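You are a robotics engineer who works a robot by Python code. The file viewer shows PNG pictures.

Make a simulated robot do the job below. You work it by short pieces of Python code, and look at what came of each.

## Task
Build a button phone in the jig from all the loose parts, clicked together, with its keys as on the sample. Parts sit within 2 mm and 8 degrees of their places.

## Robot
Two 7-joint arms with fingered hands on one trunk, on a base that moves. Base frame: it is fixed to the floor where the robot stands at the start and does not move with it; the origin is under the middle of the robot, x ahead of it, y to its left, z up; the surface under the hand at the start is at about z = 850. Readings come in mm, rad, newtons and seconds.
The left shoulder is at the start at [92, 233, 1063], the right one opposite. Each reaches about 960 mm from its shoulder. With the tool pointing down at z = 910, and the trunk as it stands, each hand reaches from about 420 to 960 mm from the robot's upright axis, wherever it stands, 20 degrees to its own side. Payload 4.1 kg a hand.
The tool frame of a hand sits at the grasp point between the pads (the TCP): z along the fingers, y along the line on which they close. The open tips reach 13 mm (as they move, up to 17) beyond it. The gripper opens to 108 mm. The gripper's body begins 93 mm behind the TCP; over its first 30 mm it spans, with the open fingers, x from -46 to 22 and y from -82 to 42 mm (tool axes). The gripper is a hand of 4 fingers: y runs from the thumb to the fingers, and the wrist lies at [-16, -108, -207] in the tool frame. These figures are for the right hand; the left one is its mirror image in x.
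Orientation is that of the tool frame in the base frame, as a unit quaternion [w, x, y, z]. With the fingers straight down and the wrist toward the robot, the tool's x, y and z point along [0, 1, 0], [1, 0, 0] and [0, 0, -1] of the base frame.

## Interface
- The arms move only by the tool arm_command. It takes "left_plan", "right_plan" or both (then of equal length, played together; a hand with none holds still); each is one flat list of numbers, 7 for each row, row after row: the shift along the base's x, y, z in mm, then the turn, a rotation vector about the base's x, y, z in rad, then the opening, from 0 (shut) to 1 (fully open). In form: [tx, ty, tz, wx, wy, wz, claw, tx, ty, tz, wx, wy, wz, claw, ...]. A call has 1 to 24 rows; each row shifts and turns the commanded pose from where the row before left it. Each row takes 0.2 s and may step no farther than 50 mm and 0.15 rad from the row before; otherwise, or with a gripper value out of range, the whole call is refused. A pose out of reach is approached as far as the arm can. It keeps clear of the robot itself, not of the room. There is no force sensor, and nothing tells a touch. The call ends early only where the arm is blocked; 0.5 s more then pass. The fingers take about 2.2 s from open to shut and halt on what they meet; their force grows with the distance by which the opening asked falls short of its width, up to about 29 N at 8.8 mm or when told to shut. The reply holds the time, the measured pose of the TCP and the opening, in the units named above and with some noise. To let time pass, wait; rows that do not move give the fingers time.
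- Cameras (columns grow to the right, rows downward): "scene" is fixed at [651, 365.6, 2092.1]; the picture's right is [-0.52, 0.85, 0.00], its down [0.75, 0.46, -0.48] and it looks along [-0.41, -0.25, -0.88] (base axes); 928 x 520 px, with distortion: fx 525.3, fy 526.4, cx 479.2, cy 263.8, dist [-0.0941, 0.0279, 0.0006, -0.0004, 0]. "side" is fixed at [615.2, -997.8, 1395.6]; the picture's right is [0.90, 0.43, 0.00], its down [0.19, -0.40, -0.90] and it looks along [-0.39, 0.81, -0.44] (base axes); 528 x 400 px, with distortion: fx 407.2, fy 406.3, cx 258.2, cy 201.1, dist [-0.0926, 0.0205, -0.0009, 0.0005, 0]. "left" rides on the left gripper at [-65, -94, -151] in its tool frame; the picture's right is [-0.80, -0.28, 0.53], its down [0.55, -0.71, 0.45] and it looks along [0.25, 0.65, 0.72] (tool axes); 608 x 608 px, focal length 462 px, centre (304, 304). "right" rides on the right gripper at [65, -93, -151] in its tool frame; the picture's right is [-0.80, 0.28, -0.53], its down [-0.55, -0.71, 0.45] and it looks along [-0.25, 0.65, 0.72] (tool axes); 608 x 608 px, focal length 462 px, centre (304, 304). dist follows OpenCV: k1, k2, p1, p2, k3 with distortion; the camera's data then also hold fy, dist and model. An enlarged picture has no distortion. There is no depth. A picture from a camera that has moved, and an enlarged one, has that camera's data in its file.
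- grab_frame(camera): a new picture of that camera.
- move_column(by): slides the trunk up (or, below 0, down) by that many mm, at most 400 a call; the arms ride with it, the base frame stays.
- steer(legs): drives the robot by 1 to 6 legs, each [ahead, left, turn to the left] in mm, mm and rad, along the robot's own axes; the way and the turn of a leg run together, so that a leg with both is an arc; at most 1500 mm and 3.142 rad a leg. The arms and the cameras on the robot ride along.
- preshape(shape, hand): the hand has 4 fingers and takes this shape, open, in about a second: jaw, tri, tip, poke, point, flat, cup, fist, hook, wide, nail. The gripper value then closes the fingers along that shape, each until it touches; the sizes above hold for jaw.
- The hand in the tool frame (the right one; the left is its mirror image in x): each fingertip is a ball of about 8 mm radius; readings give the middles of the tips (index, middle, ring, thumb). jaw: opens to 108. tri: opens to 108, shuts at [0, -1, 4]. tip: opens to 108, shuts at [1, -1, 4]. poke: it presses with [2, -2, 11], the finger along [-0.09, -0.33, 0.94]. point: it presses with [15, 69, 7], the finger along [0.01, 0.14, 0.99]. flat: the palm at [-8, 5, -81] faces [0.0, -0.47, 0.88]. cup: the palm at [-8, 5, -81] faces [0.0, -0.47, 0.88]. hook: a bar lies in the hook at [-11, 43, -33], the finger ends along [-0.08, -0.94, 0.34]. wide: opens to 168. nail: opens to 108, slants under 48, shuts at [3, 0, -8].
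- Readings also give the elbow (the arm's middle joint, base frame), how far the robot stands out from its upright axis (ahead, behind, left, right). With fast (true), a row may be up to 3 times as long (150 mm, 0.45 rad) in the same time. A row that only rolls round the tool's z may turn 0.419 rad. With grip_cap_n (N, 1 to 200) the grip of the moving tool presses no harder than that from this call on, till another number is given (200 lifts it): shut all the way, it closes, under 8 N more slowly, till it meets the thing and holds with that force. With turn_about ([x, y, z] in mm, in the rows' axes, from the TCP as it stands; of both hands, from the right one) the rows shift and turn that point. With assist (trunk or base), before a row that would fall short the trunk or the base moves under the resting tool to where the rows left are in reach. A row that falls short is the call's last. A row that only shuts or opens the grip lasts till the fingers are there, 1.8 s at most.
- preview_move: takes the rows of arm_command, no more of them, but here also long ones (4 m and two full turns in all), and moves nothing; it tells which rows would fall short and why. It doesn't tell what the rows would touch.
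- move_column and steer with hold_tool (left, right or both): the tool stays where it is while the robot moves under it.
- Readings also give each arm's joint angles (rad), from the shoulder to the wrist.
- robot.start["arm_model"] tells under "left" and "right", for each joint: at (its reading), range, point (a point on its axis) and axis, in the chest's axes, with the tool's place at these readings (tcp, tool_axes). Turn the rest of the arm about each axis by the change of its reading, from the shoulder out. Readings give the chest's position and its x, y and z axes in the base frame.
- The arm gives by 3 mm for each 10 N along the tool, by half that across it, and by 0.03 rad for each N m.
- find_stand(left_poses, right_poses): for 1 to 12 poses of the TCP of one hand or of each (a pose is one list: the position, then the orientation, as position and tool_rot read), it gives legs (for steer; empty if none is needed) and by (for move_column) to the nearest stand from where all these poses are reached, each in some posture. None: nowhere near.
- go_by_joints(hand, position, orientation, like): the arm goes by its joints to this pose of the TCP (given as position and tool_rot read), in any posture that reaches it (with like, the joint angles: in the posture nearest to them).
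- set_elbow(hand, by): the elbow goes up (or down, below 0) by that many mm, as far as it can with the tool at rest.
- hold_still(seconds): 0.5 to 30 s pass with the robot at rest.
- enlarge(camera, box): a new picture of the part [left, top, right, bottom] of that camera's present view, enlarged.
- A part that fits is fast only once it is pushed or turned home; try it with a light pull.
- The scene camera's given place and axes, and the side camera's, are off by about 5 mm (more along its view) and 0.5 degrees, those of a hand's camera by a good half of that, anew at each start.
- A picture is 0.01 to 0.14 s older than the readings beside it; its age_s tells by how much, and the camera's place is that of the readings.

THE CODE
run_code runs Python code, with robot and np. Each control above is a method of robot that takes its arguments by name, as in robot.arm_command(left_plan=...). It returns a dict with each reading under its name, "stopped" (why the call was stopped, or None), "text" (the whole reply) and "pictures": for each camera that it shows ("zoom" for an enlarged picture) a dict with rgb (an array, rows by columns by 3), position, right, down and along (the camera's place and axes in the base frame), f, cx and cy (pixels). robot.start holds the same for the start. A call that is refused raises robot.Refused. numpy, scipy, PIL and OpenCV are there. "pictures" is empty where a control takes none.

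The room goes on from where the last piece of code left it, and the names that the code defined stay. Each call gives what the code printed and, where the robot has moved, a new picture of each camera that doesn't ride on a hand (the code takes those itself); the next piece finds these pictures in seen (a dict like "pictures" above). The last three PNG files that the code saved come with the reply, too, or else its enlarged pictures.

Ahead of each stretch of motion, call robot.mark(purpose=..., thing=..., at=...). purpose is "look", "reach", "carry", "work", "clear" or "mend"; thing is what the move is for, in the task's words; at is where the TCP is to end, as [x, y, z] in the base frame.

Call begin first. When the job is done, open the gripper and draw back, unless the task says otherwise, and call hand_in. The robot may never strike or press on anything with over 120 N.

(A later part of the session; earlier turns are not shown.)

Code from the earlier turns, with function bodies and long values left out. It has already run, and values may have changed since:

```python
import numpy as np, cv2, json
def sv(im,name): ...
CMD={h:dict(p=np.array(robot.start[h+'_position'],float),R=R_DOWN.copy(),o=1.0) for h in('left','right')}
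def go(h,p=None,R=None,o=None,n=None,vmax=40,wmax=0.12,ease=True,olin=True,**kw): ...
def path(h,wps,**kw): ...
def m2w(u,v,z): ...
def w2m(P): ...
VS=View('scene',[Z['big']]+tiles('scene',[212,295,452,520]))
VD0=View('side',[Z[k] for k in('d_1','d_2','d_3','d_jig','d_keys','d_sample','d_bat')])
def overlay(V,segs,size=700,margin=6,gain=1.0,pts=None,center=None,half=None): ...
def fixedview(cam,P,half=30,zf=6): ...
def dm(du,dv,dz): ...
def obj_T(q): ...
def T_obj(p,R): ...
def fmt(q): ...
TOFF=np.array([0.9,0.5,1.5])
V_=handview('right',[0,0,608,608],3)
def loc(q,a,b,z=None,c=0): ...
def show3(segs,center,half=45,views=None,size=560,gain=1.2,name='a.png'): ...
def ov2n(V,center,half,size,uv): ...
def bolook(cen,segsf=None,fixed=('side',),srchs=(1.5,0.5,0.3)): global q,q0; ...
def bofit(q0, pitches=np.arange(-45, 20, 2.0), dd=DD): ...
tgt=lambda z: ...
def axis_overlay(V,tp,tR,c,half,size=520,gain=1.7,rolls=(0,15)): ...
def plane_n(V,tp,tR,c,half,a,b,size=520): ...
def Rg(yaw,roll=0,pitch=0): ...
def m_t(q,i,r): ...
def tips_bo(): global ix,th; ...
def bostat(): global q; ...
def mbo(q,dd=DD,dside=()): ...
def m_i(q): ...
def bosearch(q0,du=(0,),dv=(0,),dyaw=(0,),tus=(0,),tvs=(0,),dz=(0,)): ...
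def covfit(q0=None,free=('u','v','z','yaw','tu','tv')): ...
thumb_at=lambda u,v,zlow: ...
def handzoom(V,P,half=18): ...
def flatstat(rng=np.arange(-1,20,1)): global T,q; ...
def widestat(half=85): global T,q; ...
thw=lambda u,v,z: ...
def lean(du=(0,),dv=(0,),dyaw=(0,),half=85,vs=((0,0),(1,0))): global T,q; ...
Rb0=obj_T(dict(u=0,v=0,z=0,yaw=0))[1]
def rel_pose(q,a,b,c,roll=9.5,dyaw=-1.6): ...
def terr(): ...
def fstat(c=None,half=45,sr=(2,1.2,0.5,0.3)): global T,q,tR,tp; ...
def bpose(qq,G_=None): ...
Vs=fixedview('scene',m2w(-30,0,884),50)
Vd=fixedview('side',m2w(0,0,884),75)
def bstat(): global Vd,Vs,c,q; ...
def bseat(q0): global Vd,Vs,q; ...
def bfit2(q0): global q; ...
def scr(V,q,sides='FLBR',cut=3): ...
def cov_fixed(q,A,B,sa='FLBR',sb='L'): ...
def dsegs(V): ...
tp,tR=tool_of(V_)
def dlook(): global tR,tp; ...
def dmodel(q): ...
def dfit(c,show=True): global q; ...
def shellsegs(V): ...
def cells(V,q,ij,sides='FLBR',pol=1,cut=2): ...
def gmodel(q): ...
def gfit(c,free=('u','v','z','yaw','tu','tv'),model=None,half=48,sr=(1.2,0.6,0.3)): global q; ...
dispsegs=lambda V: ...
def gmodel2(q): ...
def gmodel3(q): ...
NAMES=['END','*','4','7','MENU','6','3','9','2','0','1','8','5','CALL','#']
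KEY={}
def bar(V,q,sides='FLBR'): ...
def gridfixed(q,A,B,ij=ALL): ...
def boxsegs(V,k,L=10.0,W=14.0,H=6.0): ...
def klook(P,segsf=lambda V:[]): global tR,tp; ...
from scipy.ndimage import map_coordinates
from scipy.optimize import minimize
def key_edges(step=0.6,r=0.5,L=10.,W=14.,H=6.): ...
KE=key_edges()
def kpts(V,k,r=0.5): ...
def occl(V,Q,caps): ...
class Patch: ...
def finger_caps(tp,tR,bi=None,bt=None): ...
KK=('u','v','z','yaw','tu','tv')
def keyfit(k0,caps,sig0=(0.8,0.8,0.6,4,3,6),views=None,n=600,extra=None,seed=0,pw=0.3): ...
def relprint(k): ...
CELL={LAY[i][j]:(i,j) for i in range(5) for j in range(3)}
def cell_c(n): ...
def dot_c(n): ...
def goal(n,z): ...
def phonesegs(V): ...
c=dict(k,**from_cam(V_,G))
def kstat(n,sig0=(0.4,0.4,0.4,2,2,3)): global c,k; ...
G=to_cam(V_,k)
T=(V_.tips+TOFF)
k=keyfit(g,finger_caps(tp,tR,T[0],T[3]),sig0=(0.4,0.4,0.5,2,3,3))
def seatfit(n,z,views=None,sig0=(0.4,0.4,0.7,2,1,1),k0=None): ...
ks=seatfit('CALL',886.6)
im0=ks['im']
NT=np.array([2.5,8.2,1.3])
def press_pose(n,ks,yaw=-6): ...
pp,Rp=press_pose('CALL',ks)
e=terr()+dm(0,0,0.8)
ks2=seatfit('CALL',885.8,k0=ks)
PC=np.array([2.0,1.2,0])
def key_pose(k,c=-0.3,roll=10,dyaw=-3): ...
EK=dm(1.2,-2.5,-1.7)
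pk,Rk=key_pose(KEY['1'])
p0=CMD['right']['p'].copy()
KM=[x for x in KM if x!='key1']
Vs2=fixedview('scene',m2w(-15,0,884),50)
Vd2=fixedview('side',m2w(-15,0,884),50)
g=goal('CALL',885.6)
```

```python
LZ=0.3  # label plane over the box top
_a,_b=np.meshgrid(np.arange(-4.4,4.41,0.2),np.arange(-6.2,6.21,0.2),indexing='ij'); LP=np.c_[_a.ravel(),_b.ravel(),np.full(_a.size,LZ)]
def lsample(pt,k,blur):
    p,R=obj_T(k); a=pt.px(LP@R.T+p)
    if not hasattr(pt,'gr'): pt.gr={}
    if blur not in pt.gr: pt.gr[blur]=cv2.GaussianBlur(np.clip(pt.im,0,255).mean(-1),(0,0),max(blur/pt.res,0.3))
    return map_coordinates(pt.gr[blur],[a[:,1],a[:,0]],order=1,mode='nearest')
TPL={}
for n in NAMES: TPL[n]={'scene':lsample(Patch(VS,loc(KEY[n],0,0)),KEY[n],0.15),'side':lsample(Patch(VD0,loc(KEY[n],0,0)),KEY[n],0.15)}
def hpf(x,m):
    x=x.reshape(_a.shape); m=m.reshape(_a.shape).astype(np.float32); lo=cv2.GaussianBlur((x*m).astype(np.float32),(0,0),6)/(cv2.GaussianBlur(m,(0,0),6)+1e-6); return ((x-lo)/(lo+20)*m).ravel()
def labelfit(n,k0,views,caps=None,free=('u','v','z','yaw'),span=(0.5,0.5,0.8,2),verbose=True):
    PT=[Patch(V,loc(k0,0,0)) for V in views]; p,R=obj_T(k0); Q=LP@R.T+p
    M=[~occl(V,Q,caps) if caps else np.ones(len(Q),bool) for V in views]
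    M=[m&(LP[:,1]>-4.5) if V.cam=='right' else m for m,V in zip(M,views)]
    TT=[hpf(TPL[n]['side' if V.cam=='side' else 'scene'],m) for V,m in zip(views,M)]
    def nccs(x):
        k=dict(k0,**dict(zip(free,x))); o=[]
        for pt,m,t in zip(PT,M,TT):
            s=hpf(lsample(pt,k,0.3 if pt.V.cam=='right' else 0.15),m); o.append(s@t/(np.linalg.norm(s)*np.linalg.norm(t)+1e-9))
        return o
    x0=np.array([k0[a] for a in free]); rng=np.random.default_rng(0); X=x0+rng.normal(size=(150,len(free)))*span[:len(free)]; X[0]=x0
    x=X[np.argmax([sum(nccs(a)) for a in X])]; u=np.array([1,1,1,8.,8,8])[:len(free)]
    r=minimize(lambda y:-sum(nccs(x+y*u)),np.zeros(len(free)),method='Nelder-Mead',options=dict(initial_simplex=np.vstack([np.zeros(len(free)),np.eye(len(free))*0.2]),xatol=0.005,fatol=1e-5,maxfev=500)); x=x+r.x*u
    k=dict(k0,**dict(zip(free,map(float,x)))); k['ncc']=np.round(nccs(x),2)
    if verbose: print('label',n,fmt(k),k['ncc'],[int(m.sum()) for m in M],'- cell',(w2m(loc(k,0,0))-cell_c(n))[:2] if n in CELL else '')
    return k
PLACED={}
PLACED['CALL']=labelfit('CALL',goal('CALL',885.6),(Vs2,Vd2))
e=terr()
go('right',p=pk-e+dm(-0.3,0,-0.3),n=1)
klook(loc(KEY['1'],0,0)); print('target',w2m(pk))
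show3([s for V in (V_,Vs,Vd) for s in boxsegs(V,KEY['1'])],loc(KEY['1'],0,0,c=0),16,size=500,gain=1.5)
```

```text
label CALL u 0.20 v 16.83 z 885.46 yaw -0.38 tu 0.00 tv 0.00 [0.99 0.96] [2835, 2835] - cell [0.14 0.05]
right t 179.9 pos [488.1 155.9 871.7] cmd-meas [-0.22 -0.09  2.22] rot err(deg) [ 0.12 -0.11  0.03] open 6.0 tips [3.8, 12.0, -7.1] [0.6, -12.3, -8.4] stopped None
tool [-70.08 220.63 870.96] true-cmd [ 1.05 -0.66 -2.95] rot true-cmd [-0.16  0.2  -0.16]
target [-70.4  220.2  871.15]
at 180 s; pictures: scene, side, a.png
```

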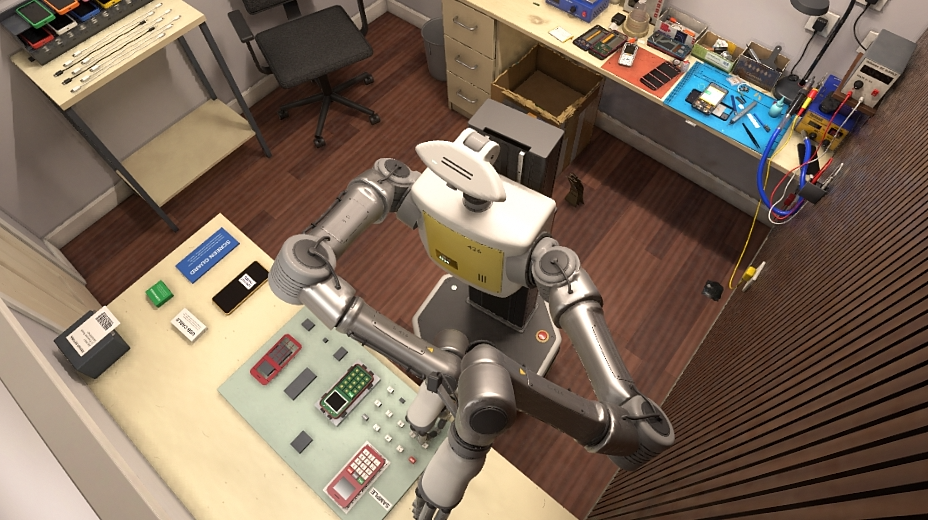

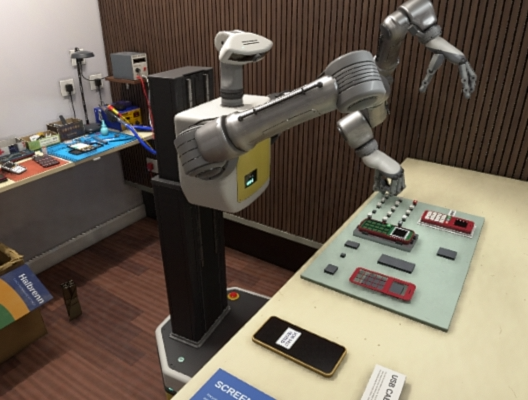

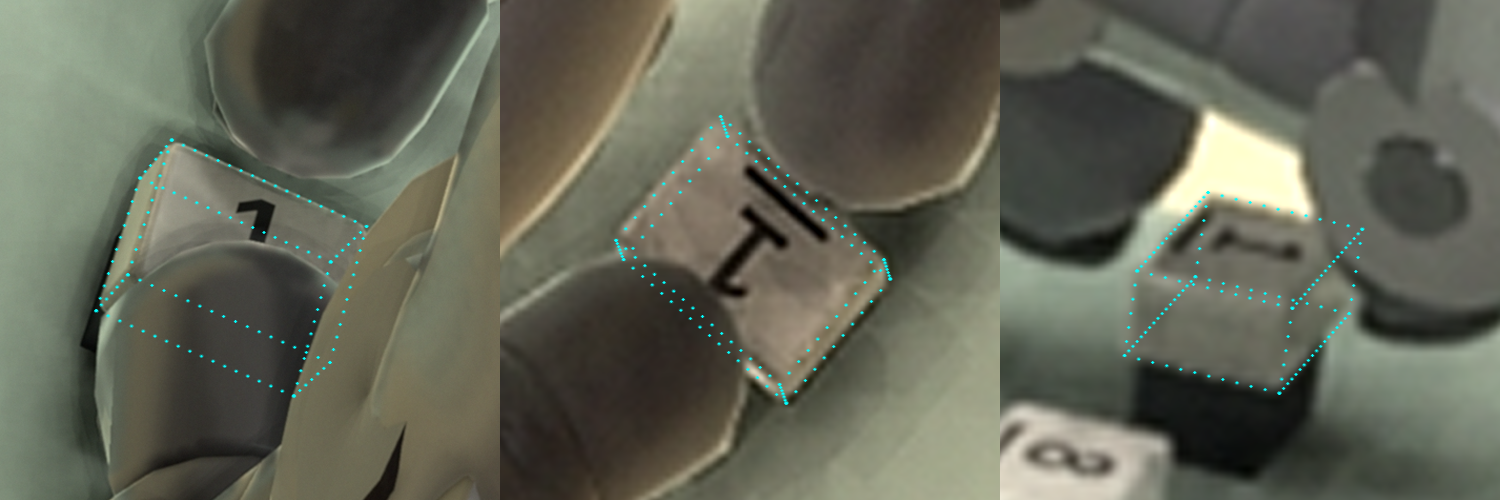

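```python
def T_rel(k):
    p,R=obj_T(k); return tR.T@(p-tp),tR.T@R
GT=(np.array([2.1,1.85,-0.5]),(Rg(-9.5,12.5,-1.5)).T@Rb0)   # key in the tool frame, from the first key
def tool_for(g,GT): 
    p,R=obj_T(g); Rh=R@GT[1].T; return p-Rh@GT[0],Rh
def key_from_tool(GT): return T_obj(tp+tR@GT[0],tR@GT[1])
EP=dm(1.0,-2.3,-2.3)
def pinch_carry(n,fix=np.zeros(3),hz=890.3):
    p0=CMD['right']['p']+fix
    path('right',([dict(p=p0,n=1)] if fix.any() else [])+[dict(o=0,n=1,olin=False),dict(n=1)],grip_cap_n=4)
    ph,Rh=tool_for(goal(n,hz),GT); ph=ph-EP; d=w2m(ph)-w2m(p0); dist=np.hypot(d[0],d[1]); un=np.array([d[0],d[1],0])/dist
    robot.mark(purpose='carry',thing='key '+n,at=[float(x) for x in ph+EP])
    top=899.0
    a=p0+dm(*(un*10)); a[2]=top-4; b=ph-dm(*(un*4)); b[2]=top
    path('right',[dict(p=p0+[0,0,8],n=1,ease=False),dict(p=a,n=1,ease=False),dict(p=b,R=Rh,n=int(np.ceil(dist/32))+1),dict(p=ph,n=2)])
def held(n,sig0=(0.4,0.4,0.5,2.5,2,3)):
    global k,c,G,GTn
    klook(loc(goal(n,888),0,0),phonesegs)
    c=key_from_tool(GTn); print('rigid',fmt(c))
    caps=finger_caps(tp,tR); k=keyfit(c,caps,sig0=sig0,extra=nb_mask(n)); print('fit  ',fmt(k),round(k['score'],2),k['n']); relprint(k)
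    kl=labelfit(n,{a:k[a] for a in KK},(Vs,),caps,free=('u','v'),span=(0.3,0.3))
    print('bottom - cell',w2m(loc(k,0,0,c=-6))-cell_c(n))
    sv(k['im'],'a.png')
def nb_mask(n):
    # leave out edge points hidden by the grid or by keys already in place
    def f(V,Q):
        m=w2m_all(Q); ok=m[:,2]>881.9; d=w2m_all((V.p)[None])[0]-m; 
        for s in np.linspace(0.1,1,6):
            P=m+d*(np.maximum(885.5-m[:,2],0)*s/d[:,2])[:,None]
            for nn,kk in PLACED.items():
                if nn!=n: ok&=~((np.abs(P[:,0]-kk['u'])<5.3)&(np.abs(P[:,1]-kk['v'])<7.3)&(m[:,2]<885.5))
        return ok
    return f
_O=m2w(0,0,0); _B=np.array([m2w(1,0,0)-_O,m2w(0,1,0)-_O,m2w(0,0,1)-_O])
w2m_all=lambda Q:(Q-_O)@np.linalg.inv(_B)
GTn=GT
pinch_carry('1'); held('1')
```

```text
right t 181.2 pos [488.9 155.7 871.7] cmd-meas [-1.02  0.11  2.22] rot err(deg) [ 0.21 -0.04  0.04] open 0.1 tips [3.5, 9.4, -5.9] [1.8, -10.0, -8.6] stopped None
right t 183.9 pos [512.8 -56.6 888.4] cmd-meas [0.39 2.44 3.21] rot err(deg) [ 0.09 -0.25 -0.31] open 0.1 tips [3.5, 9.4, -5.9] [2.0, -10.1, -7.6] stopped None
tool [-15.41  15.75 887.93] true-cmd [ 0.14 -1.49 -3.68] rot true-cmd [-0.15  0.25  0.24]
rigid u -13.31 v 17.40 z 888.91 yaw 0.89 tu -0.23 tv -0.18
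fit   u -14.32 v 17.58 z 888.68 yaw -1.18 tu 2.17 tv -2.33 1.41 [33, 52, 43]
key in tool [ 2.08  0.82 -0.29] hand rel (yaw, roll, pitch) [-7.38 14.32  1.15]
label 1 u -14.35 v 17.43 z 888.68 yaw -1.18 tu 2.17 tv -2.33 [0.83] [1520] - cell [-1.82  0.84]
bottom - cell [-1.56  0.74  0.73]
at 184 s; pictures: scene, side, a.png
```

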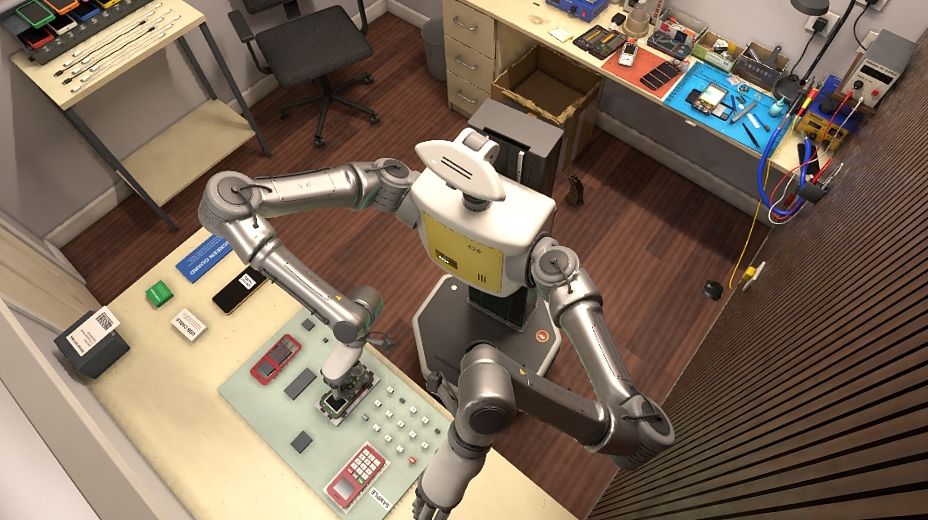

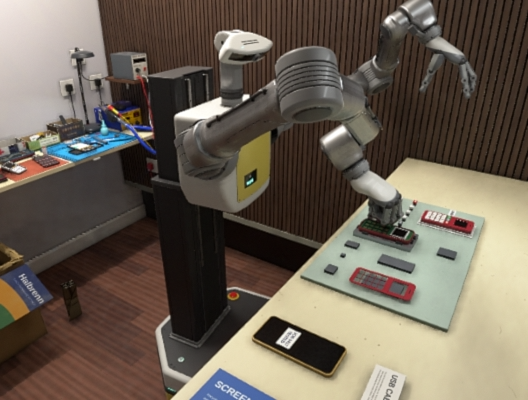

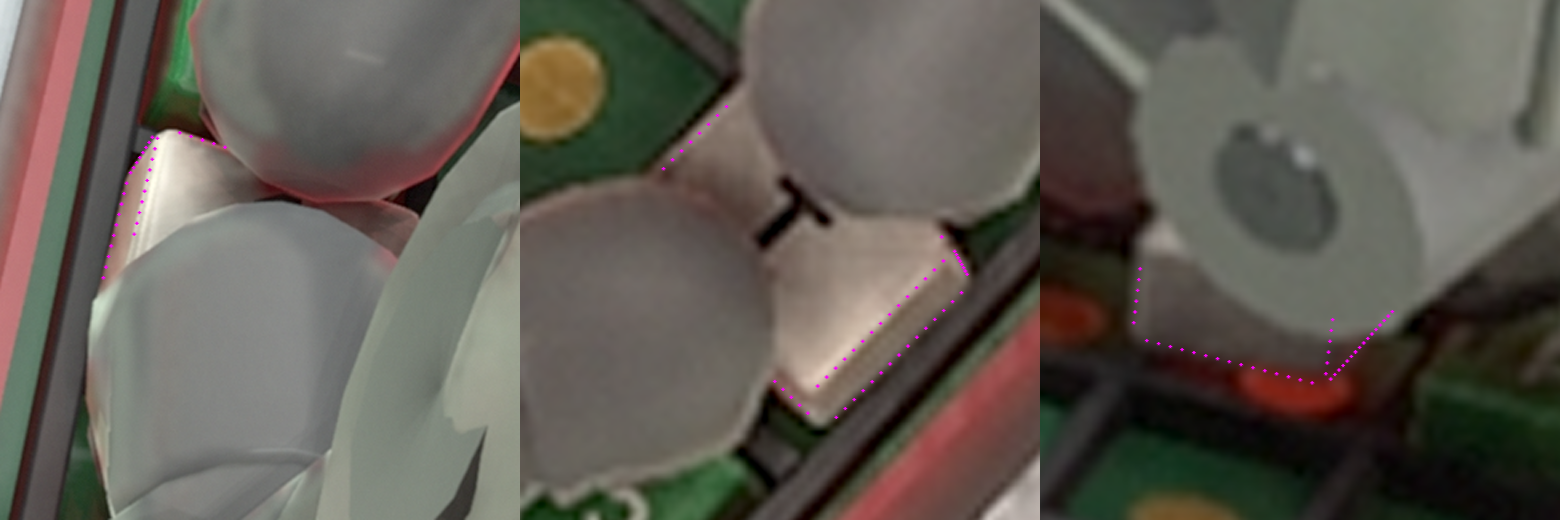

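```python
def key_to(n,z,nrows=2,keep=0.5):
    global GTn
    GTn=T_rel(k); g=dict(goal(n,z),tu=k['tu']*keep,tv=k['tv']*keep)
    b=w2m(loc(g,0,0,c=-6)); g['u']+=goal(n,z)['u']-b[0]; g['v']+=goal(n,z)['v']-b[1]
    ph,Rh=tool_for(g,GTn); p=ph-terr(); R=Rh@tR.T@V_.cmd['R']; p0=CMD['right']['p']
    if nrows==1: path('right',[dict(p=p,R=R,n=1)])
    else:
        mid=p.copy(); mid[2]=p0[2]+min(0,(888.4-k['z']))
        path('right',[dict(p=mid,R=R,n=1),dict(p=p,n=1)])
key_to('1',887.1); held('1',sig0=(0.3,0.3,0.4,1.5,2,2.5))
```

```text
right t 184.7 pos [517.  -56.7 888.2] cmd-meas [-2.15  1.39  1.81] rot err(deg) [ 0.25 -0.24  0.03] open 0.1 tips [3.5, 9.4, -5.9] [2.0, -10.1, -7.6] stopped None
tool [-12.21  14.21 887.16] true-cmd [ 1.53 -2.13 -2.85] rot true-cmd [-0.29  0.15 -0.1 ]
rigid u -11.16 v 16.06 z 887.92 yaw 0.30 tu 1.20 tv -1.29
fit   u -11.52 v 16.06 z 888.13 yaw -0.35 tu 2.60 tv -0.38 1.34 [33, 53, 36]
key in tool [ 2.09  0.46 -0.5 ] hand rel (yaw, roll, pitch) [-6.74 13.26  2.42]
label 1 u -11.62 v 15.97 z 888.13 yaw -0.35 tu 2.60 tv -0.38 [0.78] [1505] - cell [ 0.92 -0.62]
bottom - cell [ 1.29 -0.57  0.18]
at 185 s; pictures: scene, side, a.png
```

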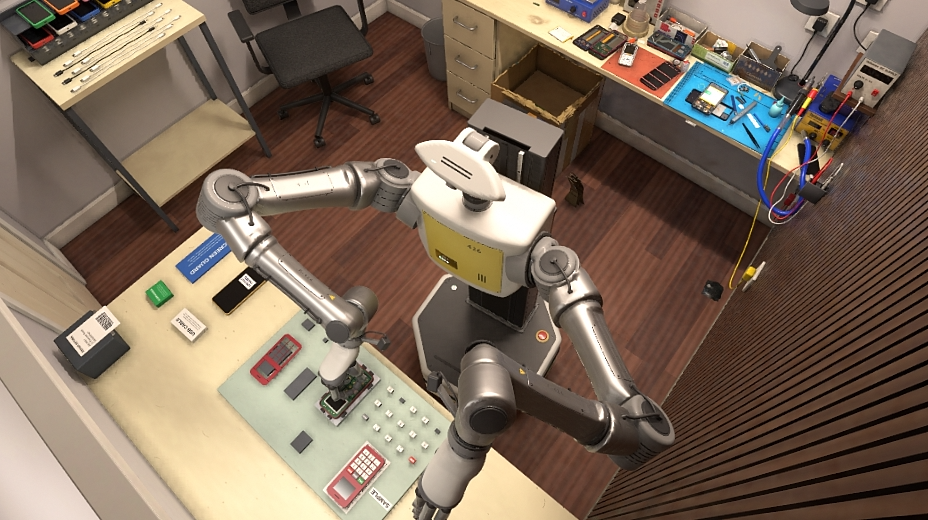

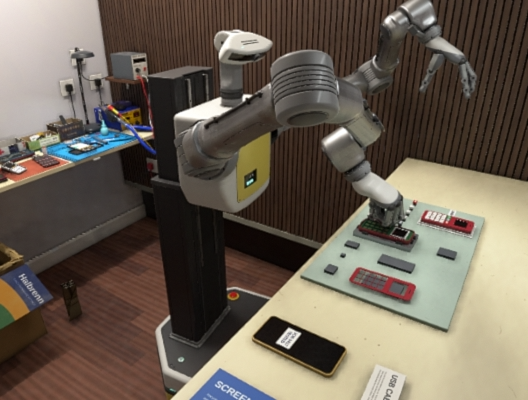

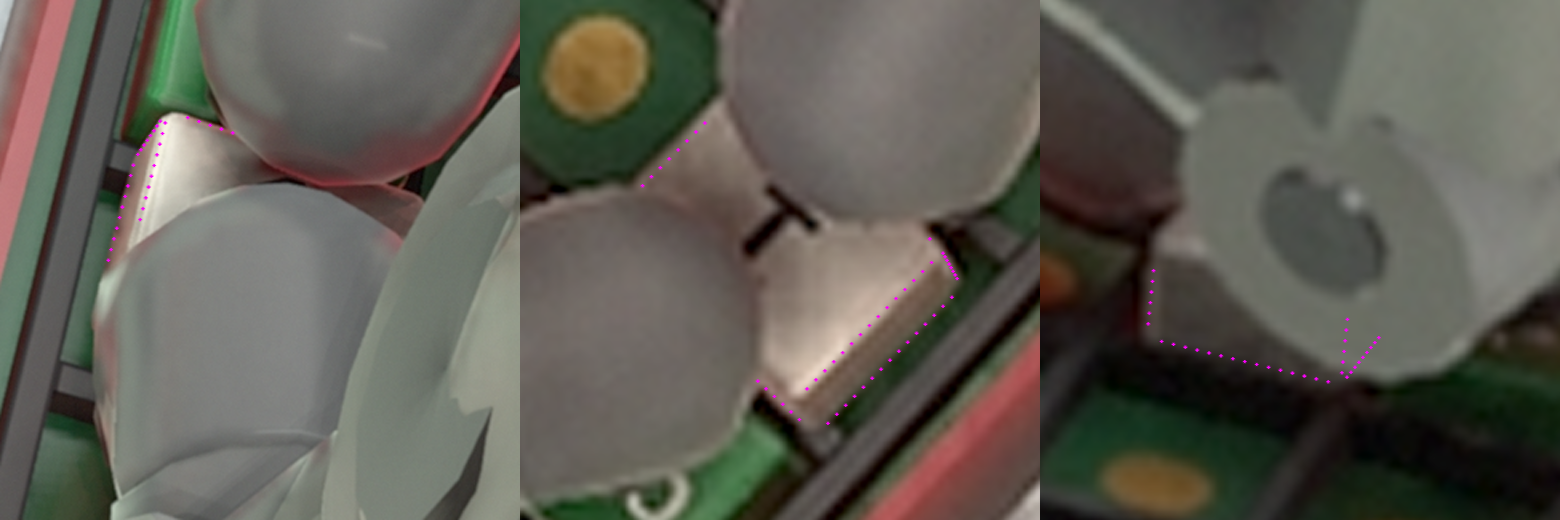

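```python
EPH=[np.array(x) for x in [(1.1,-2.92,-2.53),(0.81,-1.89,-2.35),(1.05,-2.22,-2.16),(0.84,-2.46,-3.08),(0.14,-1.49,-3.68),(1.53,-2.13,-2.85),(1.2,-2.2,-2.3)]]
def e_pred(beta=0.25):
    m=np.mean(EPH[-10:],0); l=w2m(tp)-w2m(V_.cmd['p']); return dm(*(m+beta*np.clip(l-m,-1.5,1.5)))
def key_to(n,z,nrows=2,keep=0.5):
    global GTn
    GTn=T_rel(k); g=dict(goal(n,z),tu=k['tu']*keep,tv=k['tv']*keep)
    b=w2m(loc(g,0,0,c=-6)); g['u']+=goal(n,z)['u']-b[0]; g['v']+=goal(n,z)['v']-b[1]
    ph,Rh=tool_for(g,GTn); p=ph-e_pred(); R=Rh@tR.T@V_.cmd['R']; p0=CMD['right']['p']
    if nrows==1: path('right',[dict(p=p,R=R,n=1)])
    else:
        mid=p.copy(); mid[2]=p0[2]+min(0,(888.5-k['z']))
        path('right',[dict(p=mid,R=R,n=1),dict(p=p,n=1)])
key_to('1',887.2); held('1',sig0=(0.3,0.3,0.4,1.5,2,2.5))
```

```text
right t 185.2 pos [517.2 -56.8 888.3] cmd-meas [-2.88  2.14  0.69] rot err(deg) [0.11 0.14 0.02] open 0.1 tips [3.5, 9.4, -5.9] [2.0, -10.1, -7.6] stopped None
tool [-12.05  14.1  887.36] true-cmd [ 2.3  -2.81 -1.63] rot true-cmd [-0.14 -0.11 -0.11]
rigid u -11.38 v 15.95 z 888.33 yaw 0.63 tu 1.53 tv 0.00
fit   u -11.62 v 16.05 z 888.58 yaw 0.73 tu 4.39 tv -1.01 1.25 [33, 65, 41]
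key in tool [ 2.22  0.21 -0.73] hand rel (yaw, roll, pitch) [-6.77 13.93  5.38]
label 1 u -11.76 v 16.00 z 888.58 yaw 0.73 tu 4.39 tv -1.01 [0.68] [1493] - cell [ 0.77 -0.59]
bottom - cell [ 1.38 -0.64  0.64]
at 185 s; pictures: scene, side, a.png
```

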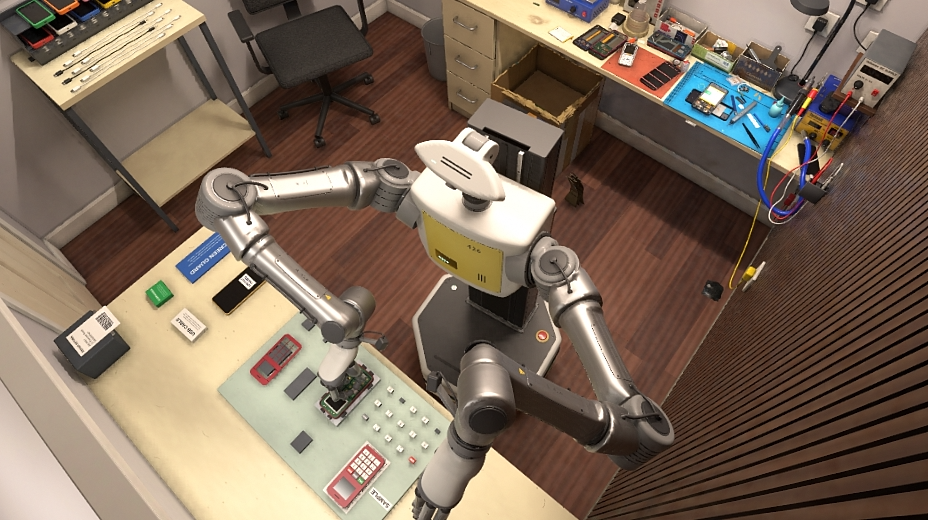

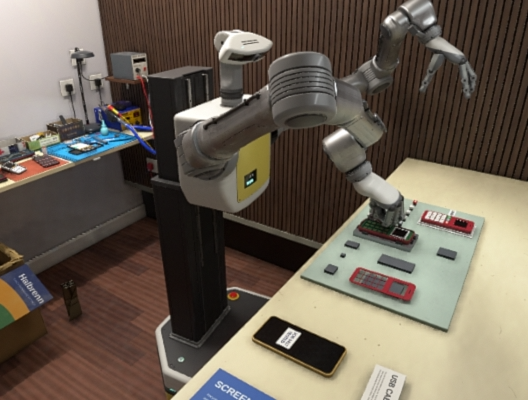

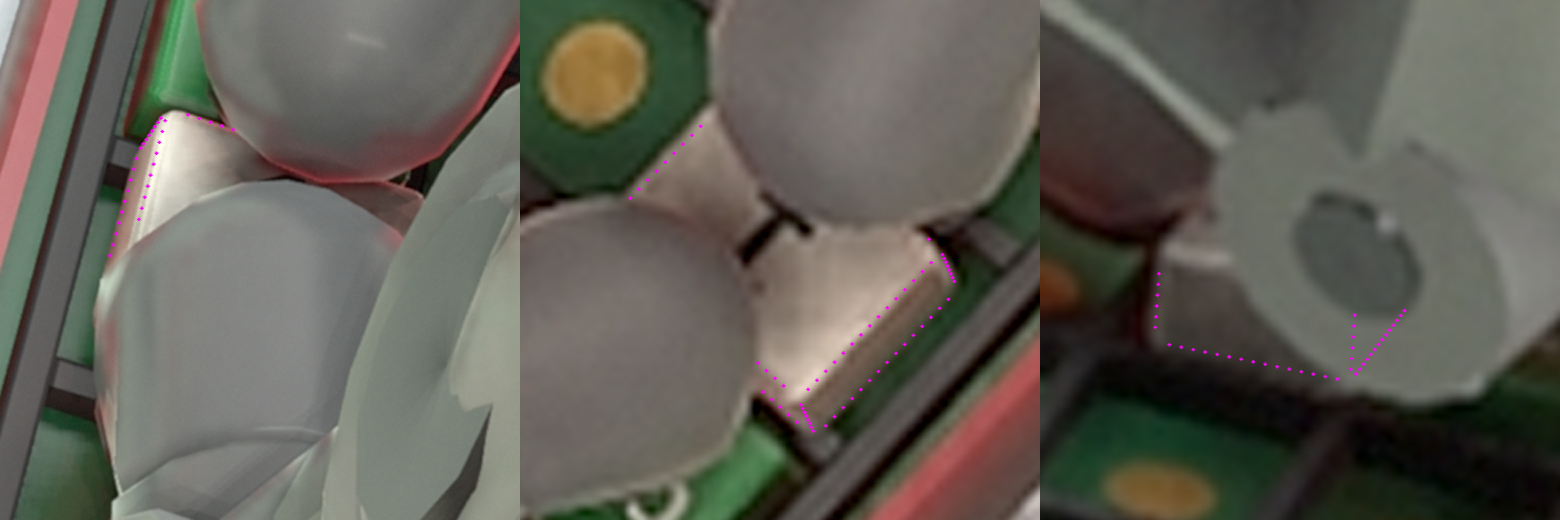

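```python
GTn=(np.array([2.12,0.65,-0.4]),(Rg(-7.0,13.8,2.0)).T@Rb0)
g=goal('1',887.7); g['u']-=0.25
ph,Rh=tool_for(g,GTn); p=ph-dm(1.2,-2.2,-2.6); R=Rh@tR.T@V_.cmd['R']; print(w2m(p)-w2m(CMD['right']['p']))
path('right',[dict(p=p+[0,0,1.8],R=R,n=1),dict(n=1),dict(p=p,n=1)])
held('1',sig0=(0.3,0.3,0.4,1.5,2,2.5))
```

```text
[-0.44 -0.01  0.44]
right t 186.1 pos [517.1 -56.3 888.6] cmd-meas [-3.21  1.7   0.83] rot err(deg) [ 0.07 -0.14 -0.15] open 0.1 tips [3.5, 9.4, -5.9] [2.0, -10.1, -7.6] stopped None
tool [-12.31  14.59 887.76] true-cmd [ 2.48 -2.31 -1.67] rot true-cmd [-0.17 -0.07  0.13]
rigid u -11.42 v 16.47 z 888.63 yaw 0.89 tu -0.03 tv -0.03
fit   u -11.82 v 16.53 z 888.99 yaw 0.72 tu 2.53 tv -0.72 1.3 [33, 54, 41]
key in tool [ 2.22  0.23 -0.73] hand rel (yaw, roll, pitch) [-6.79 14.18  4.63]
label 1 u -11.96 v 16.46 z 888.99 yaw 0.72 tu 2.53 tv -0.72 [0.74] [1492] - cell [ 0.57 -0.13]
bottom - cell [ 0.98 -0.13  1.04]
at 186 s; pictures: scene, side, a.png
```

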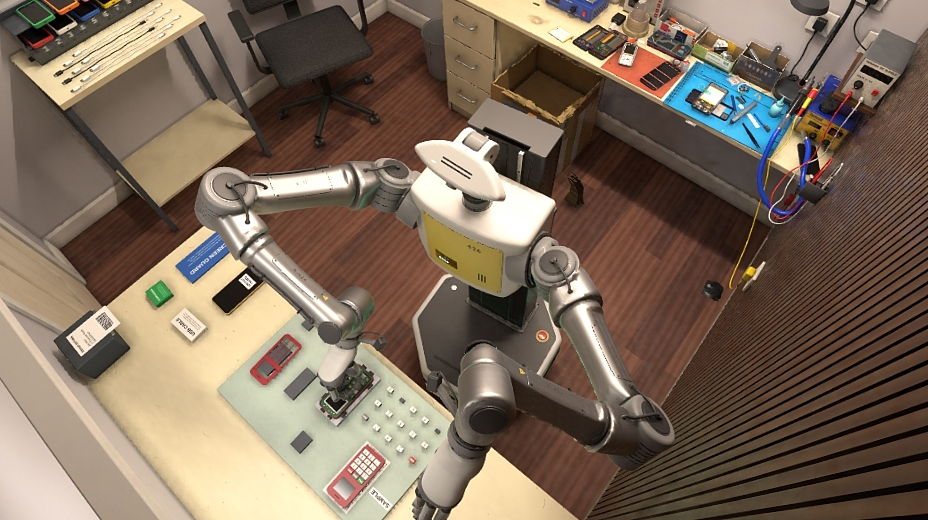

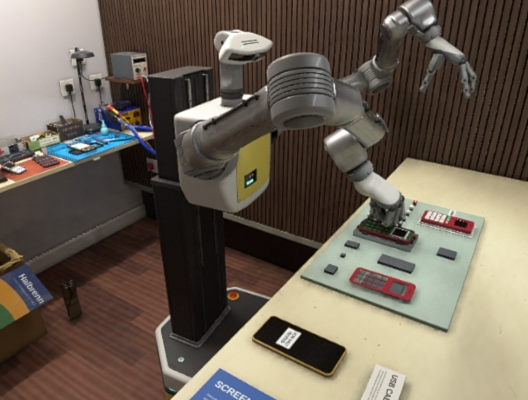

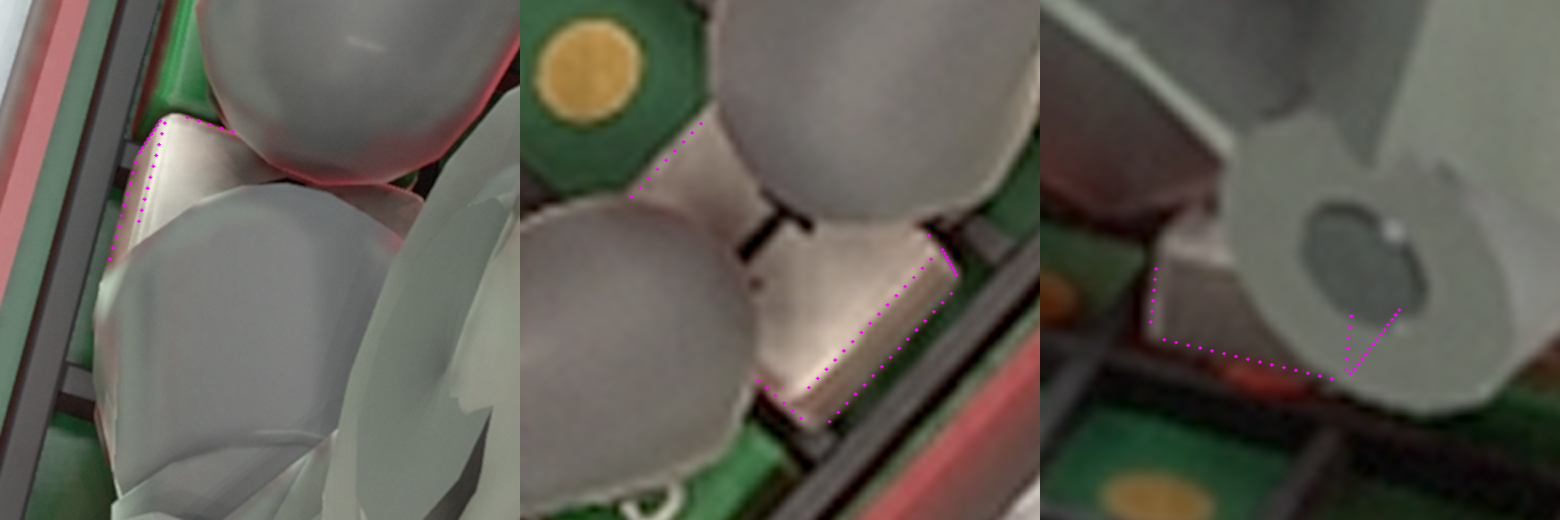

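```python
GTn=T_rel(k)
p0=CMD['right']['p'].copy()
path('right',[dict(p=p0+dm(-0.9,0.1,-0.5),n=1),dict(p=p0+dm(-0.9,0.1,-1.5),n=1)])
held('1',sig0=(0.3,0.3,0.4,1.5,2,2.5))
```

```text
right t 186.8 pos [515.3 -56.2 886.8] cmd-meas [-2.28  1.83  1.13] rot err(deg) [ 0.02  0.13 -0.28] open 0.1 tips [3.5, 8.9, -6.6] [2.0, -10.1, -7.6] stopped None
tool [-13.24  14.35 886.65] true-cmd [ 2.44 -2.65 -1.28] rot true-cmd [-0.14 -0.2   0.15]
rigid u -12.76 v 16.29 z 887.89 yaw 0.73 tu 2.66 tv -0.67
fit   u -12.80 v 16.40 z 887.66 yaw 0.74 tu 2.27 tv -2.95 1.2 [16, 38, 42]
key in tool [ 2.27  0.19 -0.49] hand rel (yaw, roll, pitch) [-6.63 16.49  4.5 ]
label 1 u -12.91 v 16.42 z 887.66 yaw 0.74 tu 2.27 tv -2.95 [0.73] [1522] - cell [-0.37 -0.17]
bottom - cell [-0.02 -0.49 -0.28]
at 187 s; pictures: scene, side, a.png
```

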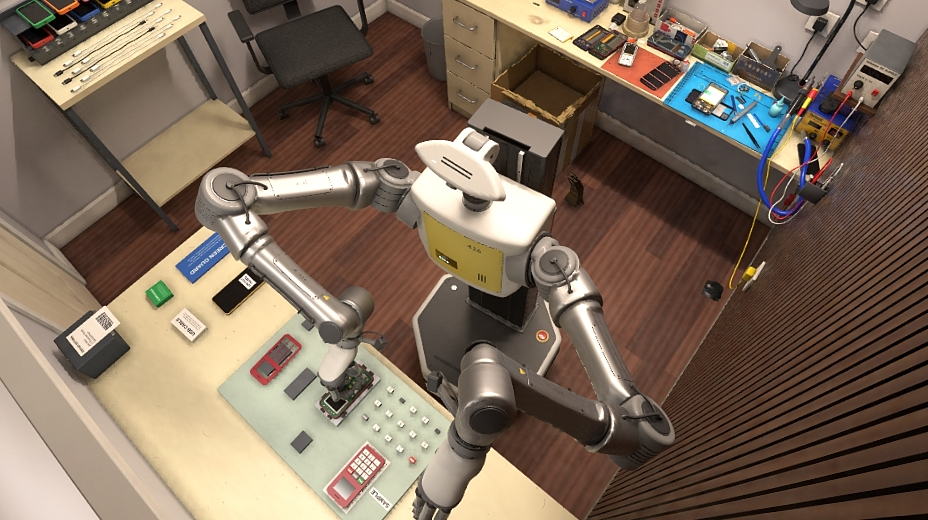

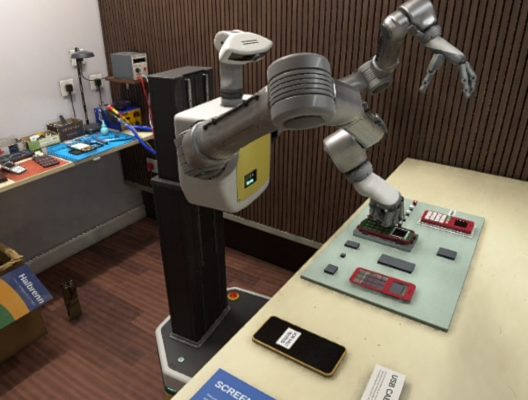

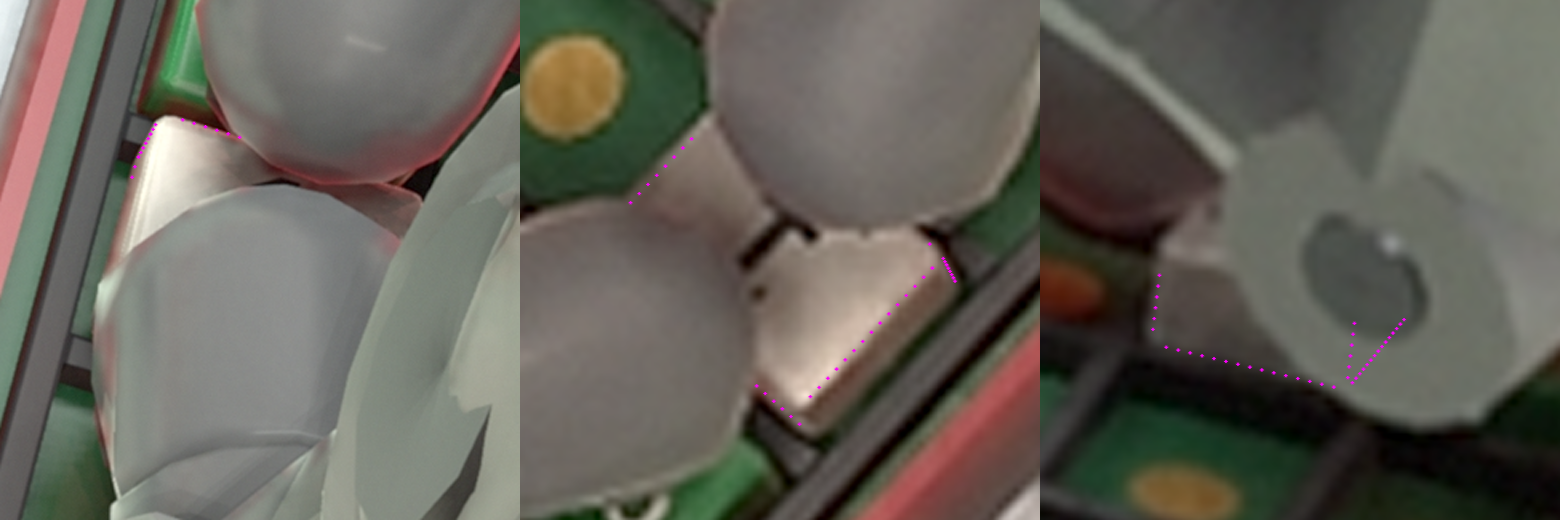

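```python
def nb_mask(n):
    def f(V,Q):
        m=w2m_all(Q); ok=m[:,2]>(881.6 if V.cam=='side' else 880.6); d=w2m_all((V.p)[None])[0]-m
        for s in np.linspace(0.1,1,6):
            P=m+d*(np.maximum(885.5-m[:,2],0)*s/d[:,2])[:,None]
            for nn,kk in PLACED.items():
                if nn!=n: ok&=~((np.abs(P[:,0]-kk['u'])<5.3)&(np.abs(P[:,1]-kk['v'])<7.3)&(m[:,2]<885.5))
        return ok
    return f
p0=CMD['right']['p'].copy()
robot.mark(purpose='clear',thing='key 1',at=[float(x) for x in p0+dm(-7,0,4)])
path('right',[dict(p=p0+dm(0,0.2,0),o=5/108,n=1,olin=False),dict(n=1),dict(p=p0+dm(-1,0.2,4),n=1)])
def rest(n):
    global ks
    g=goal(n,886.0); klook(loc(g,0,0),phonesegs); T=V_.tips+TOFF; caps=finger_caps(tp,tR,T[0],T[3])
    ks=seatfit(n,886.0); kl=labelfit(n,{a:ks[a] for a in KK}|dict(tu=0,tv=0),(Vs,V_),caps)
    sv(np.hstack([ks['im'],overlay(Vd,boxsegs(Vd,ks),520,center=loc(g,0,0),half=13,gain=1.8)]),'a.png'); return kl
kl=rest('1')
```

```text
right t 188.6 pos [513.9 -56.7 889.2] cmd-meas [-1.85  2.67  2.73] rot err(deg) [ 0.19  0.1  -0.21] open 5.3 tips [2.9, 13.7, -6.1] [1.6, -12.7, -8.4] stopped None
tool [-14.22  13.73 889.04] true-cmd [ 2.46 -3.47 -2.89] rot true-cmd [-0.15 -0.13  0.12]
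seat  u -12.90 v 16.65 z 886.23 yaw 0.70 tu -0.40 tv -1.45 2.44 [21, 47] - cell [-0.36  0.06  4.28]
label 1 u -12.61 v 16.62 z 885.32 yaw 2.03 tu 0.00 tv 0.00 [0.96 0.87] [2835, 1112] - cell [-0.07  0.03]
at 189 s; pictures: scene, side, a.png
```

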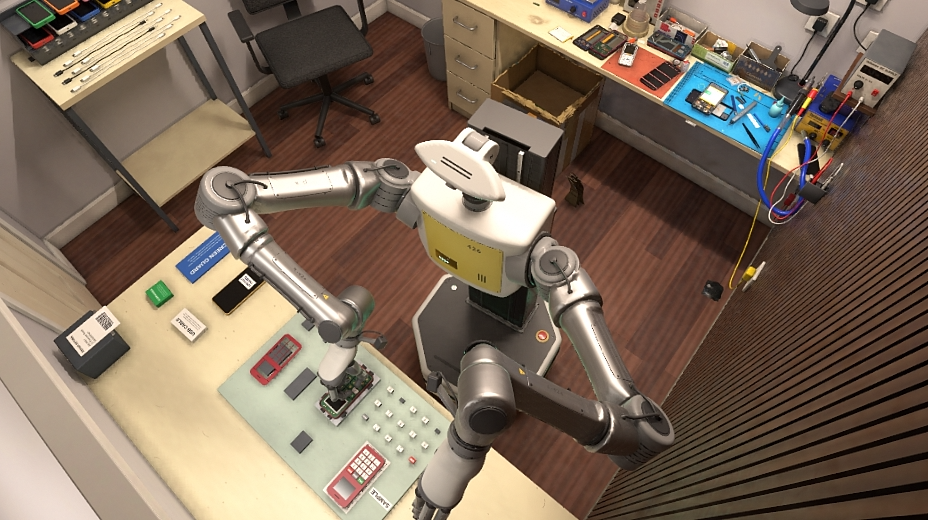

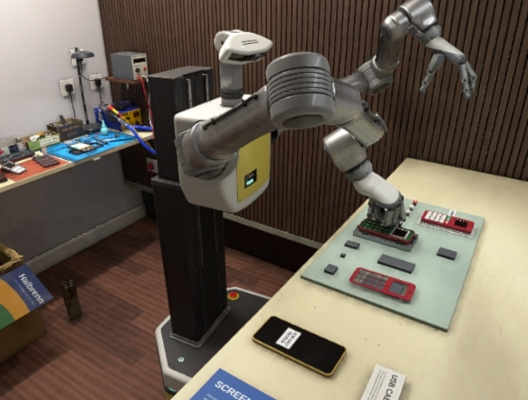

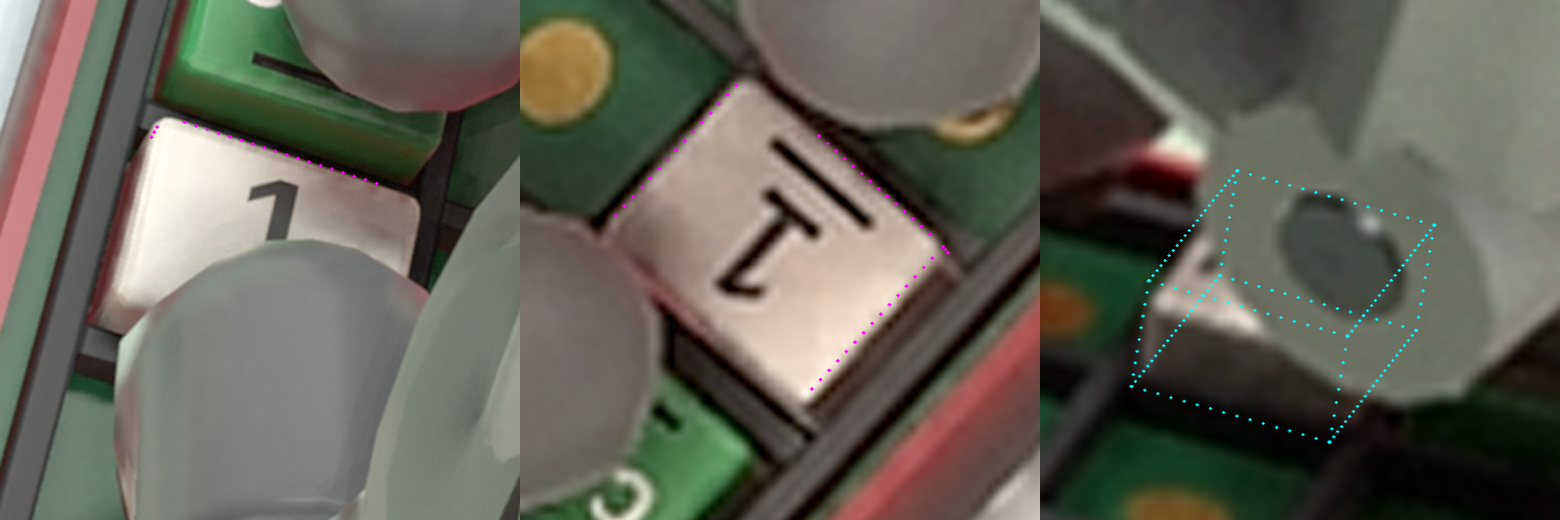

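```python
PC=np.array([2.0,1.0,0]); ROLL,PITCH,DYAW=13,-7,-7
def key_pose(k,c=0.0):
    Rh=Rg(k['yaw']+DYAW,ROLL,PITCH); return m2w(k['u'],k['v'],k['z']+c)-Rh@PC,Rh
EKS=[((-70,111),(1.2,-2.5,-1.8)),((-69,222),(0.7,-0.9,-3.0))]
def ek(n):
    P=np.array([a for a,b in EKS],float); E=np.array([b for a,b in EKS]); w=1/(np.hypot(*(P-[KEY[n]['u'],KEY[n]['v']]).T)**2+40**2); return dm(*(w@E/w.sum()))
def fetch(n,up=12):
    global KM,pk
    pk,Rk=key_pose(KEY[n]); p1=pk-ek(n)+[0,0,0.9]; p0=CMD['right']['p'].copy()
    d=w2m(p1)-w2m(p0); dist=np.hypot(d[0],d[1]); un=np.array([d[0],d[1],0])/dist
    a=p0+dm(*(un*5)); a[2]=max(p0[2]+3,898); b=p1-dm(*(un*7))+[0,0,20]
    robot.mark(purpose='reach',thing='key '+n,at=[float(x) for x in pk])
    path('right',[dict(p=a,n=1,ease=False),dict(p=b,R=Rk,o=8.5/108,n=int(np.ceil(dist/36))+1),dict(p=p1+[0,0,5],n=1,ease=False),dict(p=p1,n=1,ease=False)],grip_cap_n=4)
    KM=[x for x in KM if x!='key'+n]
    klook(loc(KEY[n],0,0)); EKS.append(((KEY[n]['u'],KEY[n]['v']),tuple(w2m(tp)-w2m(V_.cmd['p'])))); print('off target',w2m(tp)-w2m(pk))
    return np.hstack([overlay(V,boxsegs(V,KEY[n]),400,center=loc(KEY[n],0,0),half=16,gain=1.5) for V in (V_,Vs,Vd)])
def check(ns):
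    global Vs2,Vd2
    Vs2=fixedview('scene',m2w(-25,0,884),45); Vd2=fixedview('side',m2w(-25,0,884),45)
    for n in ns: PLACED[n]=labelfit(n,goal(n,885.6),(Vs2,Vd2))
    return np.hstack([overlay(V,[],600,center=m2w(-25,0,884),half=42,gain=1.3) for V in (Vs2,Vd2)])
im=fetch('4'); sv(np.vstack([im,check(['CALL','1'])]),'a.png')
```

```text
right t 190.6 pos [562.3  68.7 873.1] cmd-meas [-1.98  2.49  1.33] rot err(deg) [ 0.02 -0.37  0.06] open 7.8 tips [2.7, 12.2, -6.2] [0.5, -12.3, -9.3] stopped None
tool [ 14.77 144.74 873.31] true-cmd [ 1.92 -3.37 -1.12] rot true-cmd [-0.01  0.37 -0.09]
off target [ 0.93 -1.54  2.08]
label CALL u 0.45 v 16.56 z 885.44 yaw -0.05 tu 0.00 tv 0.00 [0.99 0.95] [2835, 2835] - cell [ 0.39 -0.21]
label 1 u -12.55 v 16.46 z 885.36 yaw 0.97 tu 0.00 tv 0.00 [1.   0.98] [2835, 2835] - cell [-0.01 -0.13]
at 191 s; pictures: scene, side, a.png
```

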